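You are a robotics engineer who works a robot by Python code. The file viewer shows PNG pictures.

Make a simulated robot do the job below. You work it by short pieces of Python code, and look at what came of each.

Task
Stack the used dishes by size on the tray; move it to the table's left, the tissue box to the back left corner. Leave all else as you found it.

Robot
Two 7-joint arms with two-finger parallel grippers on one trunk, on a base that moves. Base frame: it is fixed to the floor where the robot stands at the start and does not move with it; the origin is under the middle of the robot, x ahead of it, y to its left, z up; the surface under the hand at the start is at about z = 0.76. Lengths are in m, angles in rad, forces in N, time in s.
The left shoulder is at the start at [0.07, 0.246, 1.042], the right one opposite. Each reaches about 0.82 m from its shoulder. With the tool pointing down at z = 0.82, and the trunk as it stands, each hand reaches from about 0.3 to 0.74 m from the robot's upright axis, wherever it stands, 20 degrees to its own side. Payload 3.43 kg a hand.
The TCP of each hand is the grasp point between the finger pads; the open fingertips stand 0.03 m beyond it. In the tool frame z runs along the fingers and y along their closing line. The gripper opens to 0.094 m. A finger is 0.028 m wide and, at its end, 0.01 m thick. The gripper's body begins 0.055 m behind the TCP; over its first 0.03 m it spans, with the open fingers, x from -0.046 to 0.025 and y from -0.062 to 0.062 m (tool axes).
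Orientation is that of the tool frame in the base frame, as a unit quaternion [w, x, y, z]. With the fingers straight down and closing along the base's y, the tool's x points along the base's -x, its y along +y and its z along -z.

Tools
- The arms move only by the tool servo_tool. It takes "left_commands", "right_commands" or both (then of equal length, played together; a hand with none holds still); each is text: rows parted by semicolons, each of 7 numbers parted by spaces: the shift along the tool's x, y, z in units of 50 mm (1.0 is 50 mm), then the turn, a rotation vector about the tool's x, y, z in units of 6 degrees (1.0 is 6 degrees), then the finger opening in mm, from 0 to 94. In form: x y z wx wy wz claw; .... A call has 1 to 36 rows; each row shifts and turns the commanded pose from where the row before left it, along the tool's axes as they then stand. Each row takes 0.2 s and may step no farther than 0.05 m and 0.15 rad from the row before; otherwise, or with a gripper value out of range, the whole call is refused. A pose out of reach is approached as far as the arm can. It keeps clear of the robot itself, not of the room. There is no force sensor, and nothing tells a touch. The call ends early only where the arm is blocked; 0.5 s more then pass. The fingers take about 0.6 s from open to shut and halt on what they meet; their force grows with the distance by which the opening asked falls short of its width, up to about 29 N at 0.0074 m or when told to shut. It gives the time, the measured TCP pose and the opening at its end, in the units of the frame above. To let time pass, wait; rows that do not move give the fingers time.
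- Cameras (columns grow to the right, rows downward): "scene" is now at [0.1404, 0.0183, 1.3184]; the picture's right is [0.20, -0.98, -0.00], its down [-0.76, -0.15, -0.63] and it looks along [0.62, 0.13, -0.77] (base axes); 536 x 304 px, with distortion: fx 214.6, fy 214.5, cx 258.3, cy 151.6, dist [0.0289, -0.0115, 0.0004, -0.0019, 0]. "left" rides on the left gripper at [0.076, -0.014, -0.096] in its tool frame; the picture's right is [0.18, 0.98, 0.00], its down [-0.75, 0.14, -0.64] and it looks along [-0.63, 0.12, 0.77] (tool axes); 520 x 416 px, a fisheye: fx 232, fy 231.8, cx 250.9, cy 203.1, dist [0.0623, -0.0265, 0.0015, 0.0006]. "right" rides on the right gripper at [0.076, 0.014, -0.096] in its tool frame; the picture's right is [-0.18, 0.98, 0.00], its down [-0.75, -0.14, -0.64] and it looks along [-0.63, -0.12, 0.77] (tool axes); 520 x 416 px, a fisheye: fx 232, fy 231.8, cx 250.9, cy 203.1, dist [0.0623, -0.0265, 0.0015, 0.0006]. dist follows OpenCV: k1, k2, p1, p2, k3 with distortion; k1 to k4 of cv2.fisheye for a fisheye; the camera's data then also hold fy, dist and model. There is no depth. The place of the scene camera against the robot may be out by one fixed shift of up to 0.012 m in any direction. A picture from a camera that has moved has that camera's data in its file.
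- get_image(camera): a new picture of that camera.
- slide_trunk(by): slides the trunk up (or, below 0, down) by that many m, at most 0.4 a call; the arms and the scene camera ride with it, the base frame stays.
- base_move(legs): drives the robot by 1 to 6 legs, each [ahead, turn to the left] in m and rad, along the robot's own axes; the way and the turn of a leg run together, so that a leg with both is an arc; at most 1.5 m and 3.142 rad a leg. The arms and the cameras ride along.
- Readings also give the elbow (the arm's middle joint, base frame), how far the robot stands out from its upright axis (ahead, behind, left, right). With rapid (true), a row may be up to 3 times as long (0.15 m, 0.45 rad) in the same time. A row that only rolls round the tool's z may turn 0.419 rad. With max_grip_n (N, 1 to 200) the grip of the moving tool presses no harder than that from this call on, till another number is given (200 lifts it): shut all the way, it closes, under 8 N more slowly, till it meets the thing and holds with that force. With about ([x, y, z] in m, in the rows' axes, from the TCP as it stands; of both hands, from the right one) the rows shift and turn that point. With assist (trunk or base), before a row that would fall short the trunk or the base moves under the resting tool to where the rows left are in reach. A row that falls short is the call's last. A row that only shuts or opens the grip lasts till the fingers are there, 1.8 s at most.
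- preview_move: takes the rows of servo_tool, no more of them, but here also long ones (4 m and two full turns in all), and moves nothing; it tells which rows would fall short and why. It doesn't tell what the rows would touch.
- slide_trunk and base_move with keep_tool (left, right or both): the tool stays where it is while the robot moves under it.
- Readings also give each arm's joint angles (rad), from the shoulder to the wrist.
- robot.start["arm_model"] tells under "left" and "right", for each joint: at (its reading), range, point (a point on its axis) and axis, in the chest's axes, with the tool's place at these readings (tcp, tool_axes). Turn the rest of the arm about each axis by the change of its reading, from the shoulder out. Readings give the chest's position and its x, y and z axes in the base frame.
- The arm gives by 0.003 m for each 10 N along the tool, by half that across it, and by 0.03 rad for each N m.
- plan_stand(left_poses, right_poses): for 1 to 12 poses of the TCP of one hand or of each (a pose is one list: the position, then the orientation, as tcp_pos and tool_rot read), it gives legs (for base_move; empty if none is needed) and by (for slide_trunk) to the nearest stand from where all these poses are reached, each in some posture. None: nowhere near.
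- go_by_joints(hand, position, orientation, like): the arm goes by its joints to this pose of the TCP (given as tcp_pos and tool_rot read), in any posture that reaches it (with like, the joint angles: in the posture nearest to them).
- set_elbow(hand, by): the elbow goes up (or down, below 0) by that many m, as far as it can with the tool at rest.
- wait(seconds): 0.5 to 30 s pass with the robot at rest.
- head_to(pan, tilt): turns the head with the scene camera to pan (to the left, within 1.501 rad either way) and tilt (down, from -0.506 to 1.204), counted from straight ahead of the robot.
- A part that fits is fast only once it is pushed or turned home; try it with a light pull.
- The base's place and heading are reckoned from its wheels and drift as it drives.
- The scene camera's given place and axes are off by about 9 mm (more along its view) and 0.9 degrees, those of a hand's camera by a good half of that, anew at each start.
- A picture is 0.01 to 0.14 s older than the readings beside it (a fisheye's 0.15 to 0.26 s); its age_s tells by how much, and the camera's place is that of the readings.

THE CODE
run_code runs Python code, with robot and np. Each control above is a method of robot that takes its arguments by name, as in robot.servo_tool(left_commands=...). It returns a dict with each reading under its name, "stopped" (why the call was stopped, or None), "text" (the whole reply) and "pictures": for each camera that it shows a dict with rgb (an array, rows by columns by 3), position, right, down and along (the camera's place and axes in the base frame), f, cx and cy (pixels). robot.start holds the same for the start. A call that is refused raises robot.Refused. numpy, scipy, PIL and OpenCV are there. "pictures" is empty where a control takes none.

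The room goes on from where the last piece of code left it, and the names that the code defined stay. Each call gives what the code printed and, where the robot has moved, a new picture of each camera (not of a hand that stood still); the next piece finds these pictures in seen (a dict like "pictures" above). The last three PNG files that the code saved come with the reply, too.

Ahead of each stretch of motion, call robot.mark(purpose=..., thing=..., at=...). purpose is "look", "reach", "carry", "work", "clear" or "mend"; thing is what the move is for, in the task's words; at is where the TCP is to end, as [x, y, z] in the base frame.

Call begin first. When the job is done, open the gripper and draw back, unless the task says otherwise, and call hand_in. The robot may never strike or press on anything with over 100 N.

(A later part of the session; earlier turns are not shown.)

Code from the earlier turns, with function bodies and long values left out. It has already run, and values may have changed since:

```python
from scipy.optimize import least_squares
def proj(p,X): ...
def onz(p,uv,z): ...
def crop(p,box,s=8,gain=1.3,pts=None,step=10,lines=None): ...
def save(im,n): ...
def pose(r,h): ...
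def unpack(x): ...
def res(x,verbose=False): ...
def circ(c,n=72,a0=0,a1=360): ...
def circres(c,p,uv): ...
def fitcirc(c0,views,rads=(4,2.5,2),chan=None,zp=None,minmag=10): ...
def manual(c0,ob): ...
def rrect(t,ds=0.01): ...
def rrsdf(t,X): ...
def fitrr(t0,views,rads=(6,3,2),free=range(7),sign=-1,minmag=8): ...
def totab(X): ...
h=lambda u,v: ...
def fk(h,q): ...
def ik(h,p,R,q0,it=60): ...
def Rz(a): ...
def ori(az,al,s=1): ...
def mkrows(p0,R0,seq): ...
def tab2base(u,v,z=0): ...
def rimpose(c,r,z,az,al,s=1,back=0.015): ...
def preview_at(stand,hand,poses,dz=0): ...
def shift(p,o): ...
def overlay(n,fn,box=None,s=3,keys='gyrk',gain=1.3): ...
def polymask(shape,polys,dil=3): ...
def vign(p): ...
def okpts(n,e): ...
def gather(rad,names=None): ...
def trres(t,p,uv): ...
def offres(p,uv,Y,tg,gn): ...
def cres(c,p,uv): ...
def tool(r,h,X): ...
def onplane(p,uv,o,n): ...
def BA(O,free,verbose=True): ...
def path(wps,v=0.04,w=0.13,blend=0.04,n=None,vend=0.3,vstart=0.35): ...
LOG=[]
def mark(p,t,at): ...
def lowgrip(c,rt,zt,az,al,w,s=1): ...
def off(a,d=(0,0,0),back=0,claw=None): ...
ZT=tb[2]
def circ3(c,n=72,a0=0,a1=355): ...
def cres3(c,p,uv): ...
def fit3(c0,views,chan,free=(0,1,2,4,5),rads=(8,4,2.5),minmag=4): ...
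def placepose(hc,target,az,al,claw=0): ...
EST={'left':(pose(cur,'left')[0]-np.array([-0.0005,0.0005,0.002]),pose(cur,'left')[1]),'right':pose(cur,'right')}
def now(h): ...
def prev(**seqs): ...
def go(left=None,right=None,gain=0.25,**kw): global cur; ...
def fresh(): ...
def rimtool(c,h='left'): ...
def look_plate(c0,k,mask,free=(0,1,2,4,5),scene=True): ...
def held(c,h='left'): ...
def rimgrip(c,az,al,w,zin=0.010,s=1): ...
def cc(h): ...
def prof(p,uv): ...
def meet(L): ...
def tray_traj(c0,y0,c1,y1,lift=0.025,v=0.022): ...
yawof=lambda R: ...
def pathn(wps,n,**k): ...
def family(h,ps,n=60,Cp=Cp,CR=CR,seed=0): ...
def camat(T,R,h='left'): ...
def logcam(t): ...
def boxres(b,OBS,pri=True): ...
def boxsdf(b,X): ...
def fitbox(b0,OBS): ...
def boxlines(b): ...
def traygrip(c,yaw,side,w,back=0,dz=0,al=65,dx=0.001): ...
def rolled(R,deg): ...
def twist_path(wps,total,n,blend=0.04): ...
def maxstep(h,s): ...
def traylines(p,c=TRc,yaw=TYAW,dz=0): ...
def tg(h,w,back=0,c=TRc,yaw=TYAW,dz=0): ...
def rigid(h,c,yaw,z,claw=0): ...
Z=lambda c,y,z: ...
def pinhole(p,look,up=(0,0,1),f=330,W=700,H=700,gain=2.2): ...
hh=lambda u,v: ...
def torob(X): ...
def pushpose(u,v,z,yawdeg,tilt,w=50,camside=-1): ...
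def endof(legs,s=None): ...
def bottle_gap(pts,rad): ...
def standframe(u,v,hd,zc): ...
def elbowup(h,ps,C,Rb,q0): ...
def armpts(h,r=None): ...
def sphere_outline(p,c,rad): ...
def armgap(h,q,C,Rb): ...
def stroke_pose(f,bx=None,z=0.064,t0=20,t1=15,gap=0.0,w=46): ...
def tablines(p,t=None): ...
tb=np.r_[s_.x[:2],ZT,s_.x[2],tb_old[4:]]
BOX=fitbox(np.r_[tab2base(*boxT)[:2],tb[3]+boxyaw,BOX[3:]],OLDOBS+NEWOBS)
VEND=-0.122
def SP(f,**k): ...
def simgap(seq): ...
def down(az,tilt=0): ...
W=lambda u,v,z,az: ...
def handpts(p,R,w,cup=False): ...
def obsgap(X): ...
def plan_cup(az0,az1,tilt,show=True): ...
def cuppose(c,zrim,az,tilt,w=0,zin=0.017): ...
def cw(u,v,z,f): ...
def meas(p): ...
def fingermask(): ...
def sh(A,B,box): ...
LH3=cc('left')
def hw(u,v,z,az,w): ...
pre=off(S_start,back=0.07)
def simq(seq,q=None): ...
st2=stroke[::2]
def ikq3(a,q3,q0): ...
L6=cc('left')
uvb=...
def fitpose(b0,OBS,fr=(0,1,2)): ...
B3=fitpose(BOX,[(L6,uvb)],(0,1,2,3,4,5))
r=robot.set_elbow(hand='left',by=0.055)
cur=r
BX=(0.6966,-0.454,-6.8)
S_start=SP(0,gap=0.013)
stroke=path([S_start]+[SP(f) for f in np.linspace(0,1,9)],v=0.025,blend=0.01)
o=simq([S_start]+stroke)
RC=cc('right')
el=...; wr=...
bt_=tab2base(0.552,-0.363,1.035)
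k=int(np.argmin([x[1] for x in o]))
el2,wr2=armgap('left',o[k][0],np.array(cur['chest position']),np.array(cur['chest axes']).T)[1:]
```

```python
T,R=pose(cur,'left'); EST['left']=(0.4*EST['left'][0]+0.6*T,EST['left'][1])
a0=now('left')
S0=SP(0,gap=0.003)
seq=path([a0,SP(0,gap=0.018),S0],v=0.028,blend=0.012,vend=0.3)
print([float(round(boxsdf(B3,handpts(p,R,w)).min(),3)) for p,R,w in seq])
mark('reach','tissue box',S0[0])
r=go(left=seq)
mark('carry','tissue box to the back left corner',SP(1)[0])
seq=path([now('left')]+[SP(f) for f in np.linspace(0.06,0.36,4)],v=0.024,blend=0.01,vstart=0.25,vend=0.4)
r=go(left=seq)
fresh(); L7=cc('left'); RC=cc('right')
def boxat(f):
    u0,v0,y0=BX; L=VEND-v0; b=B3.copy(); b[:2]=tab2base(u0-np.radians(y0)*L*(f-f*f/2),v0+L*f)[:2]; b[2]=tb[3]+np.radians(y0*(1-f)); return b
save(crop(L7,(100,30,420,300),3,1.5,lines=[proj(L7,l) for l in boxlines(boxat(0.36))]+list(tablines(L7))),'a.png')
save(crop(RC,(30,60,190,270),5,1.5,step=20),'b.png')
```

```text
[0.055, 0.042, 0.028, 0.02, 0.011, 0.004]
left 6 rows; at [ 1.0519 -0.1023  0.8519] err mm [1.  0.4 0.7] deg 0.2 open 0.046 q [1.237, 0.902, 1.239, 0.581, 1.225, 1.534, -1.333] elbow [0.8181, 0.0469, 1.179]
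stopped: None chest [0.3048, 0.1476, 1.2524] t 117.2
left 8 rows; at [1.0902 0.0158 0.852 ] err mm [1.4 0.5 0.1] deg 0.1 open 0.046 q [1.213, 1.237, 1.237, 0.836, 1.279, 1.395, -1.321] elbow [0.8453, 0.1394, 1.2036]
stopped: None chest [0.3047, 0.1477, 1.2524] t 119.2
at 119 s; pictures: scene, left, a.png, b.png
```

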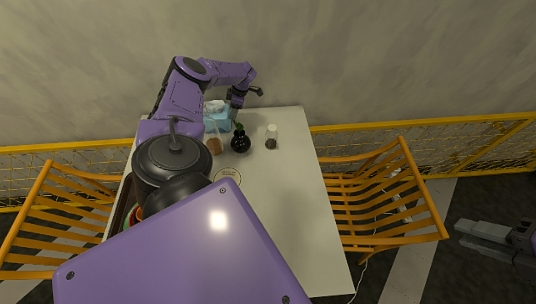

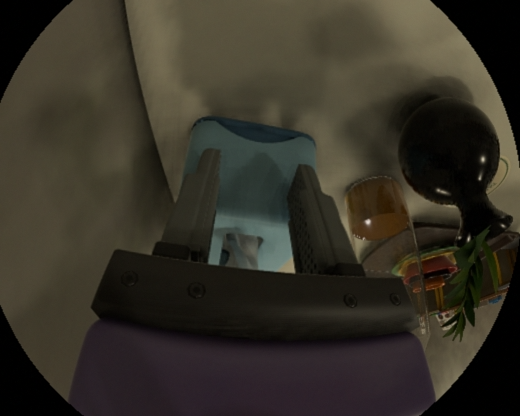

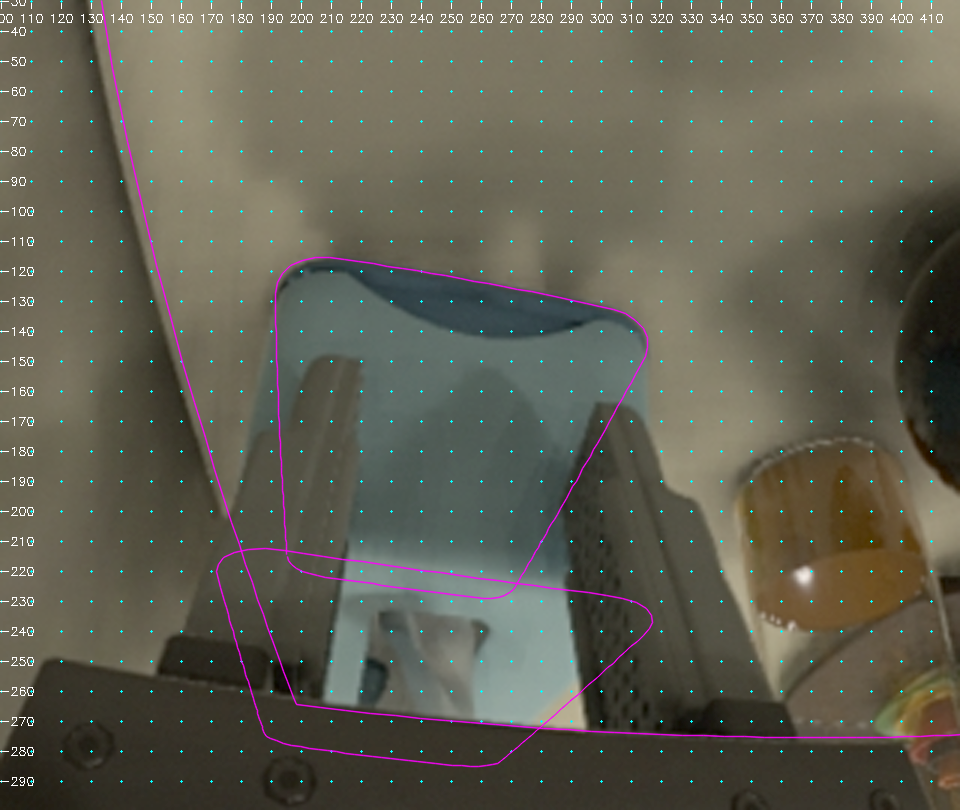

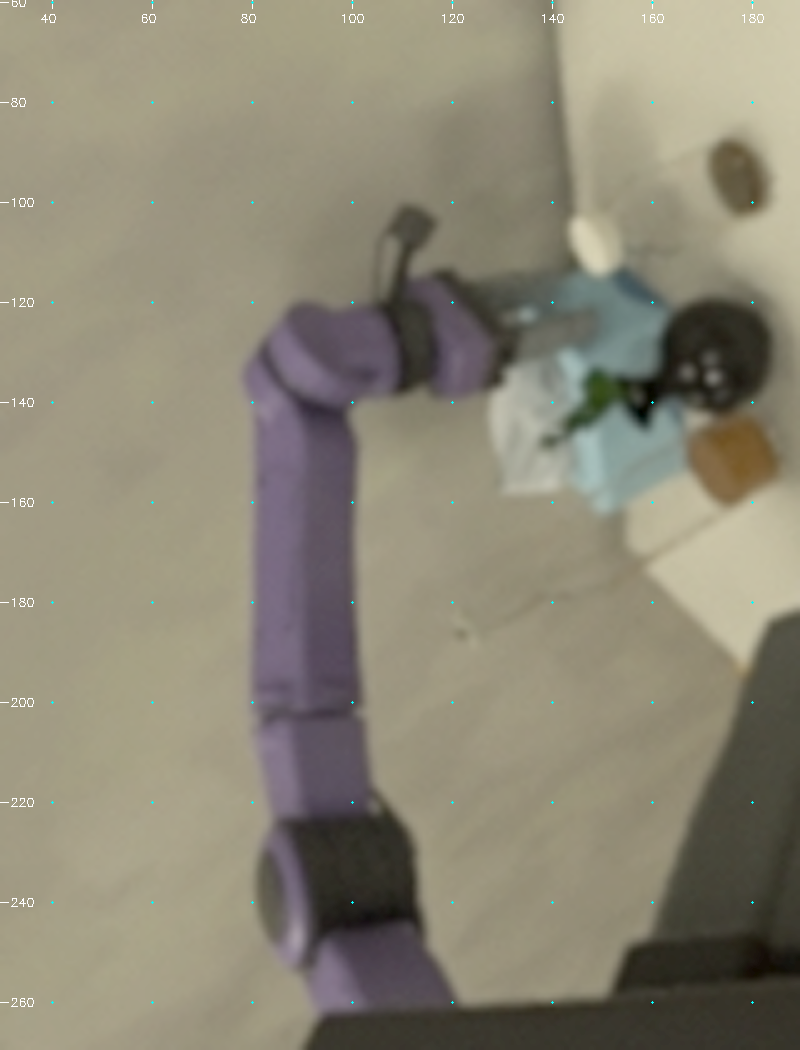

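```python
save(crop(LH3,(50,0,330,260),3,1.5,lines=list(tablines(LH3))),'a.png')
save(crop(L6,(190,225,320,275),7,1.5,lines=list(tablines(L6))),'b.png')
seq=path([now('left')]+[SP(f) for f in np.linspace(0.44,1,8)],v=0.024,blend=0.01,vstart=0.3,vend=0.2)
print(len(seq),robot.preview_move(left_commands=mkrows(*EST['left'],seq))['text'])
print(np.round([x[1] for x in simq(seq)],3),[float(round(obsgap(handpts(p,R,w)),3)) for p,R,w in seq])
print('max u of hand',max(totab(handpts(p,R,w)[:,:2])[:,0].max() for p,R,w in seq), totab(boxat(1)[:2]))
```

```text
12 every row is in reach
[0.059 0.053 0.044 0.038 0.034 0.033 0.035 0.039 0.045 0.05  0.053 0.054] [0.045, 0.044, 0.046, 0.052, 0.063, 0.074, 0.075, 0.079, 0.086, 0.094, 0.1, 0.102]
max u of hand 0.7663012765965119 [[ 0.7163 -0.122 ]]
at 119 s; pictures: scene, a.png, b.png
```

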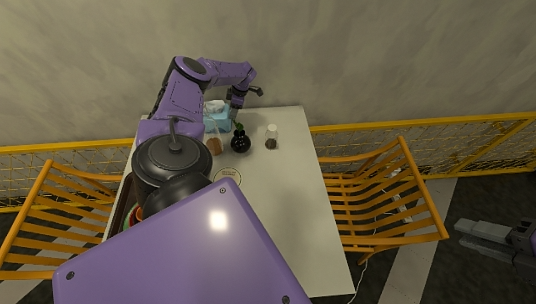

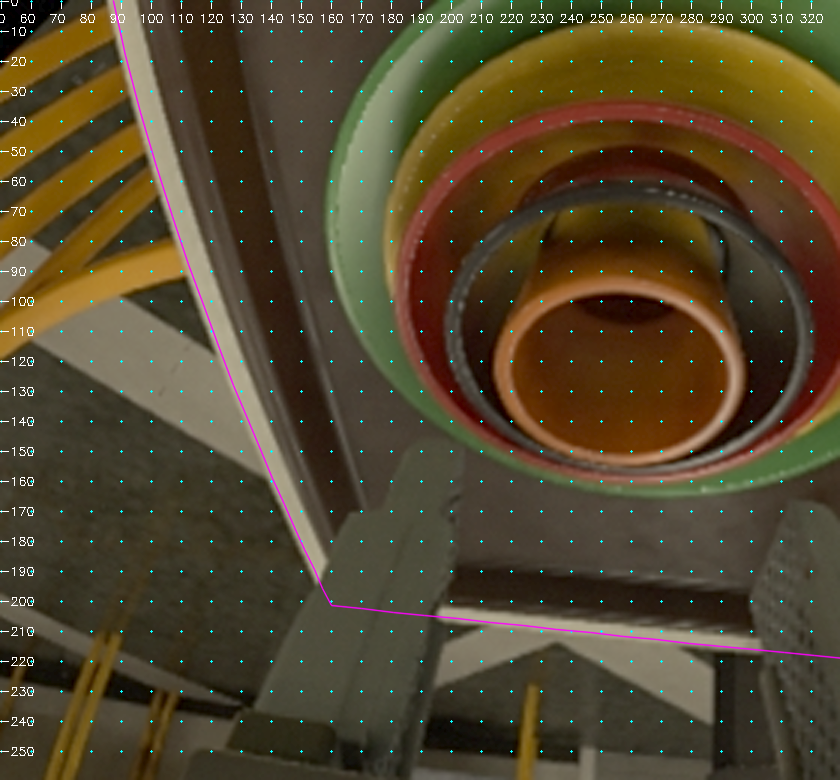

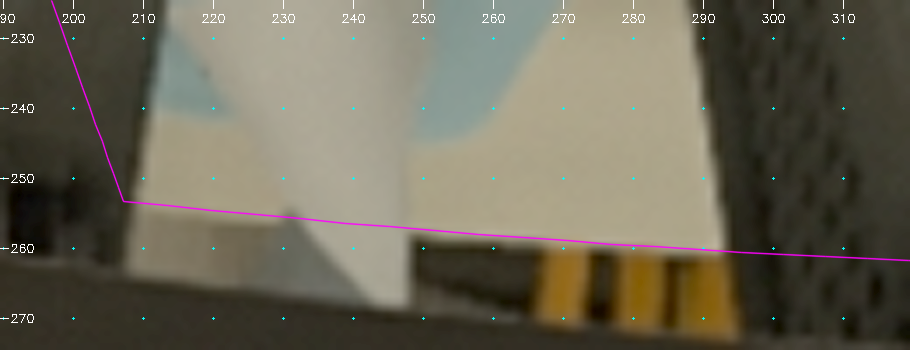

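```python
mark('carry','tissue box to the back left corner',SP(1)[0])
r=go(left=seq)
fresh(); L8=cc('left'); RC=cc('right')
save(crop(L8,(100,30,420,300),3,1.5,lines=[proj(L8,l) for l in boxlines(boxat(1))]+list(tablines(L8))),'a.png')
save(crop(RC,(60,70,220,280),5,1.5,step=20),'b.png')
```

```text
left 12 rows; at [1.1426 0.2225 0.8547] err mm [ 0.5 -0.3  1.6] deg 0.4 open 0.046 q [0.941, 1.445, 1.176, 0.632, 1.826, 1.162, -1.719] elbow [0.8421, 0.205, 1.2071]
stopped: None chest [0.3048, 0.1476, 1.2524] t 122.6
at 123 s; pictures: scene, left, a.png, b.png
```

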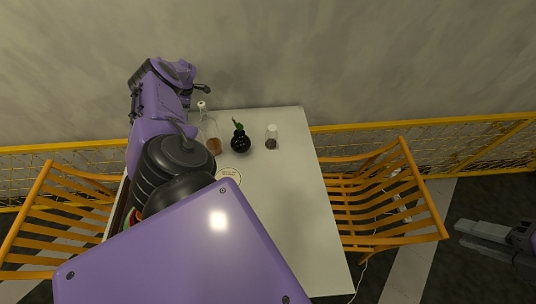

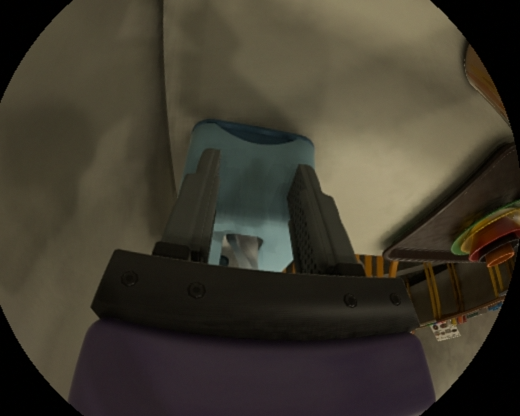

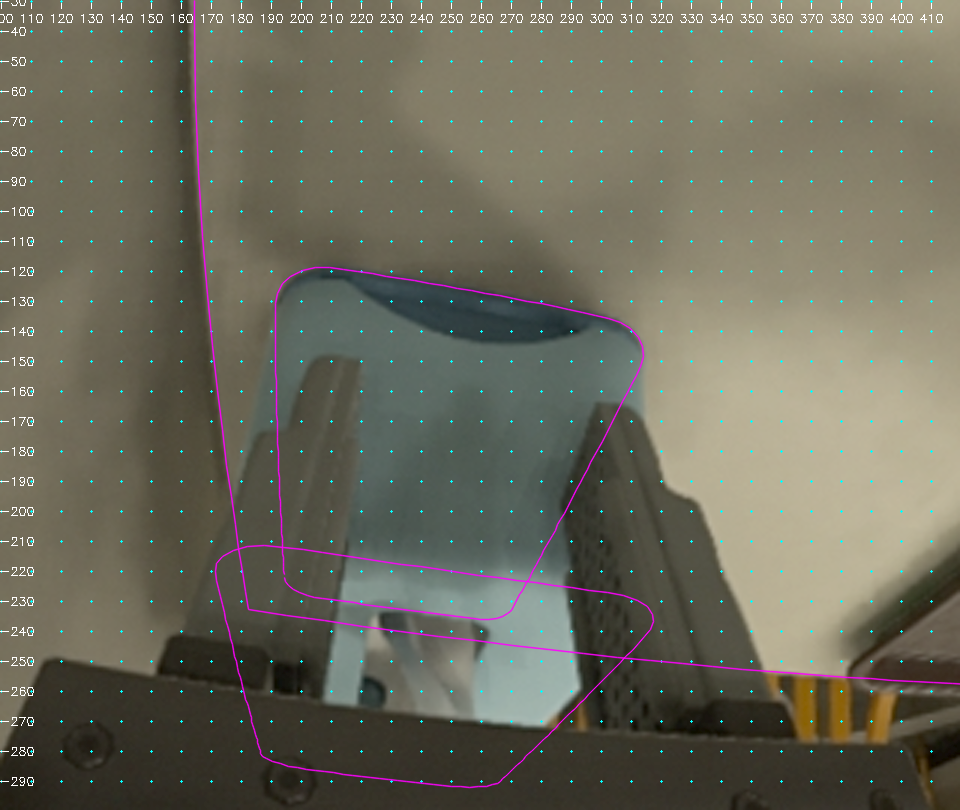

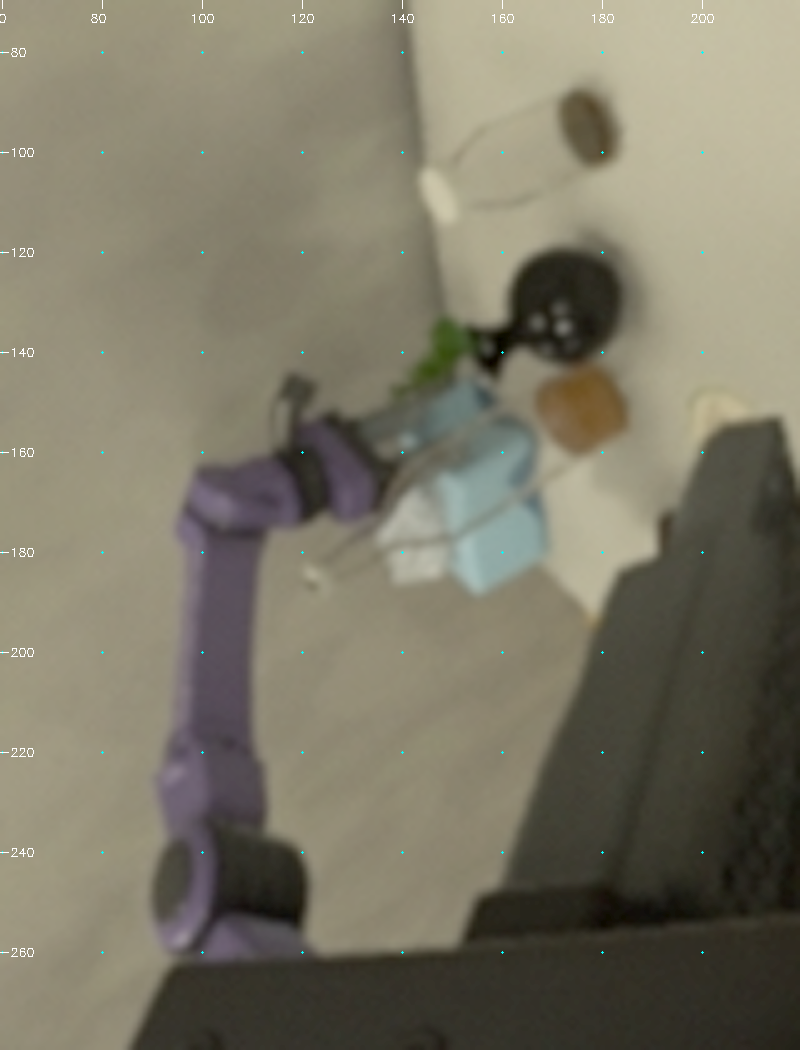

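```python
a0=now('left'); dv=Rz(tb[3])@np.array([0,-1.,0])
b1=off(a0,dv*0.010,back=0.035)
b2=(tab2base(0.70,-0.265,1.0),a0[1],70)
b3=(tab2base(0.575,-0.19,1.08),down(-80,15),94)
seq=path([a0,b1,b2,b3],v=0.04,blend=0.05,vstart=0.3,vend=0.3)
BE=boxat(1)
print(len(seq),robot.preview_move(left_commands=mkrows(*EST['left'],seq))['text'])
print(np.round([x[1] for x in simq(seq)],3),[float(round(obsgap(handpts(p,R,w)),3)) for p,R,w in seq],[float(round(boxsdf(BE,handpts(p,R,w)).min(),3)) for p,R,w in seq])
print([ (np.round(totab(p[:2])[0],3).tolist(),round(float(p[2]),3),round(w)) for p,R,w in seq])
print('max u of hand',max(totab(handpts(p,R,w)[:,:2])[:,0].max() for p,R,w in seq))
```

```text
11 every row is in reach
[0.061 0.074 0.096 0.118 0.136 0.146 0.155 0.167 0.18  0.191 0.196] [0.1, 0.098, 0.095, 0.101, 0.098, 0.092, 0.095, 0.108, 0.116, 0.123, 0.127] [0.008, 0.022, 0.053, 0.089, 0.119, 0.141, 0.155, 0.17, 0.185, 0.197, 0.204]
[([0.716, -0.243], 0.863, 46), ([0.716, -0.254], 0.885, 46), ([0.712, -0.259], 0.92, 53), ([0.706, -0.262], 0.957, 61), ([0.695, -0.26], 0.989, 69), ([0.676, -0.25], 1.014, 74), ([0.649, -0.234], 1.033, 80), ([0.621, -0.218], 1.051, 85), ([0.599, -0.204], 1.065, 89), ([0.583, -0.195], 1.075, 92), ([0.575, -0.19], 1.08, 94)]
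max u of hand 0.7663600725875207
at 123 s; pictures: scene
```

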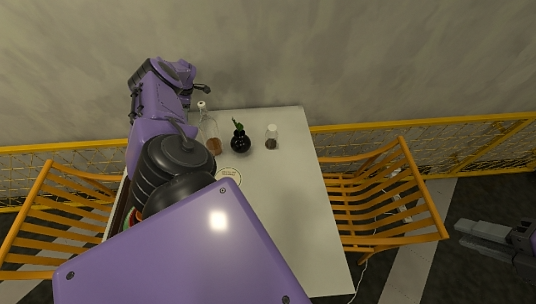

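```python
mark('clear','tissue box',b3[0])
ar=now('right'); sr=[(ar[0],ar[1],float(w)) for w in np.minimum(94,np.linspace(40,160,len(seq)))]
r=go(left=seq,right=sr)
fresh(); L9=cc('left'); RC=cc('right'); SC=cc('scene')
save(crop(L9,(0,0,520,330),2,1.5,step=40,lines=[proj(L9,l) for l in boxlines(BE)]+list(tablines(L9))),'a.png')
save(crop(RC,(60,0,400,280),3,1.3,step=40),'b.png')
save(crop(SC,(80,70,380,304),3,1.3,step=40),'c.png')
```

```text
left 11 rows; at [1.0128 0.2937 1.0809] err mm [ 1.8 -0.1  0.9] deg 0.2 open 0.0921 q [1.199, 2.379, 1.66, 1.689, 1.023, 1.826, -1.562] elbow [0.7175, 0.3929, 1.3239]
right 11 rows; at [ 0.3829 -0.35    1.0985] err mm [ 1.2 -0.2 -0.8] deg 0.3 open 0.0942 q [2.035, 0.784, 0.984, 1.808, 2.213, 0.939, 0.278] elbow [-0.0192, -0.25, 1.3376]
stopped: None chest [0.3033, 0.1476, 1.2526] t 125.3
at 125 s; pictures: scene, right, left, a.png, b.png, c.png
```

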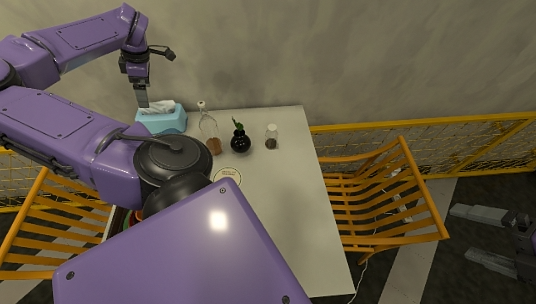

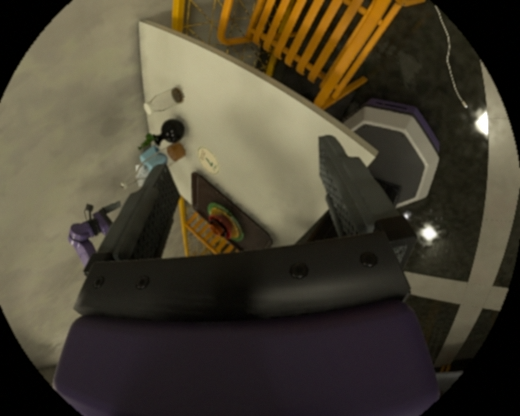

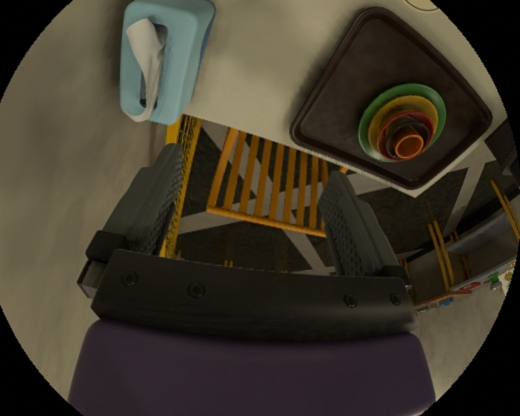

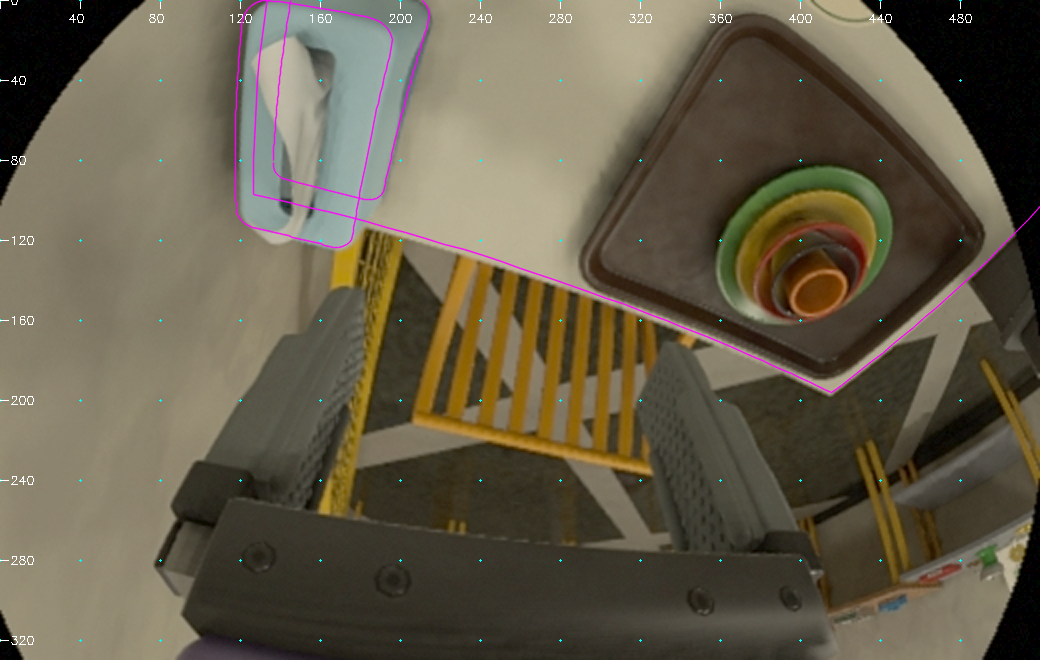

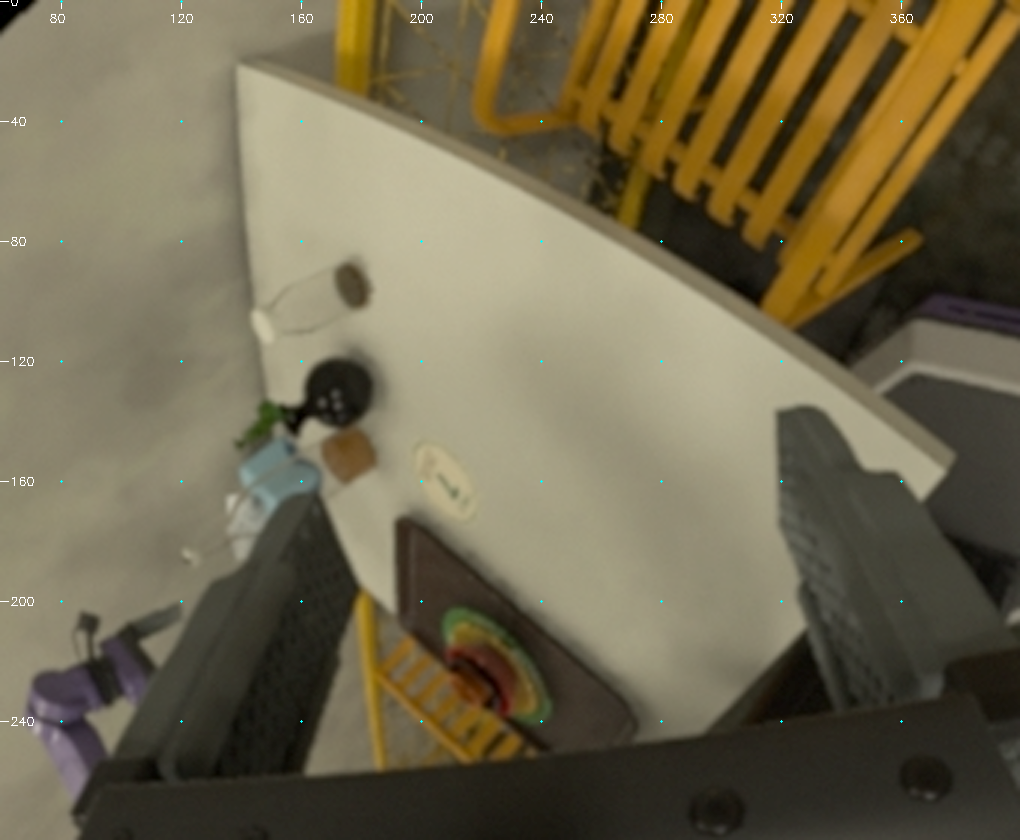

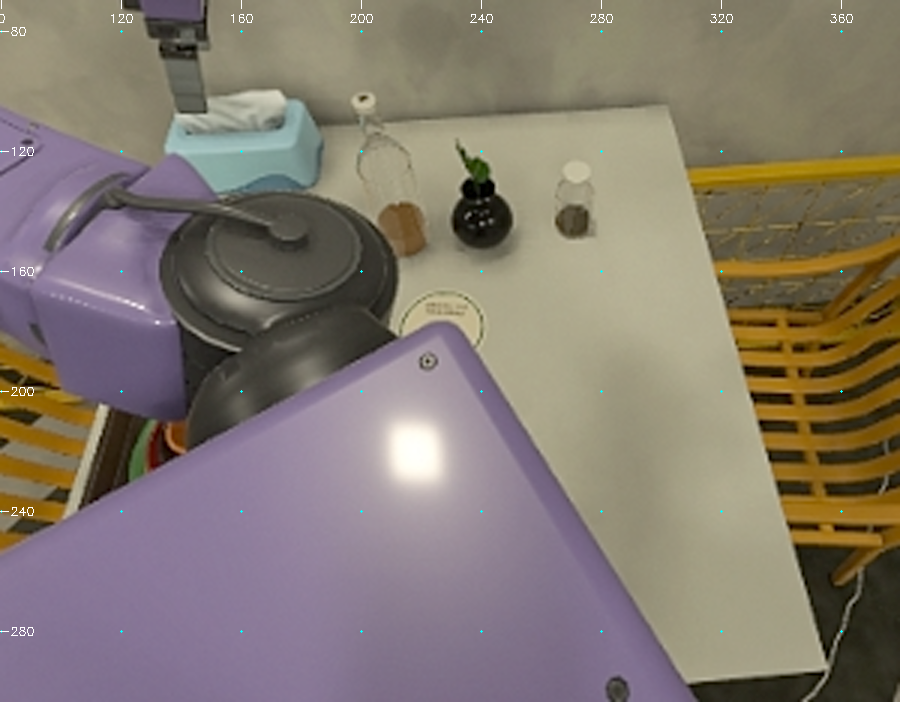

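Request:
hand_in()

```text
Handed in.
```

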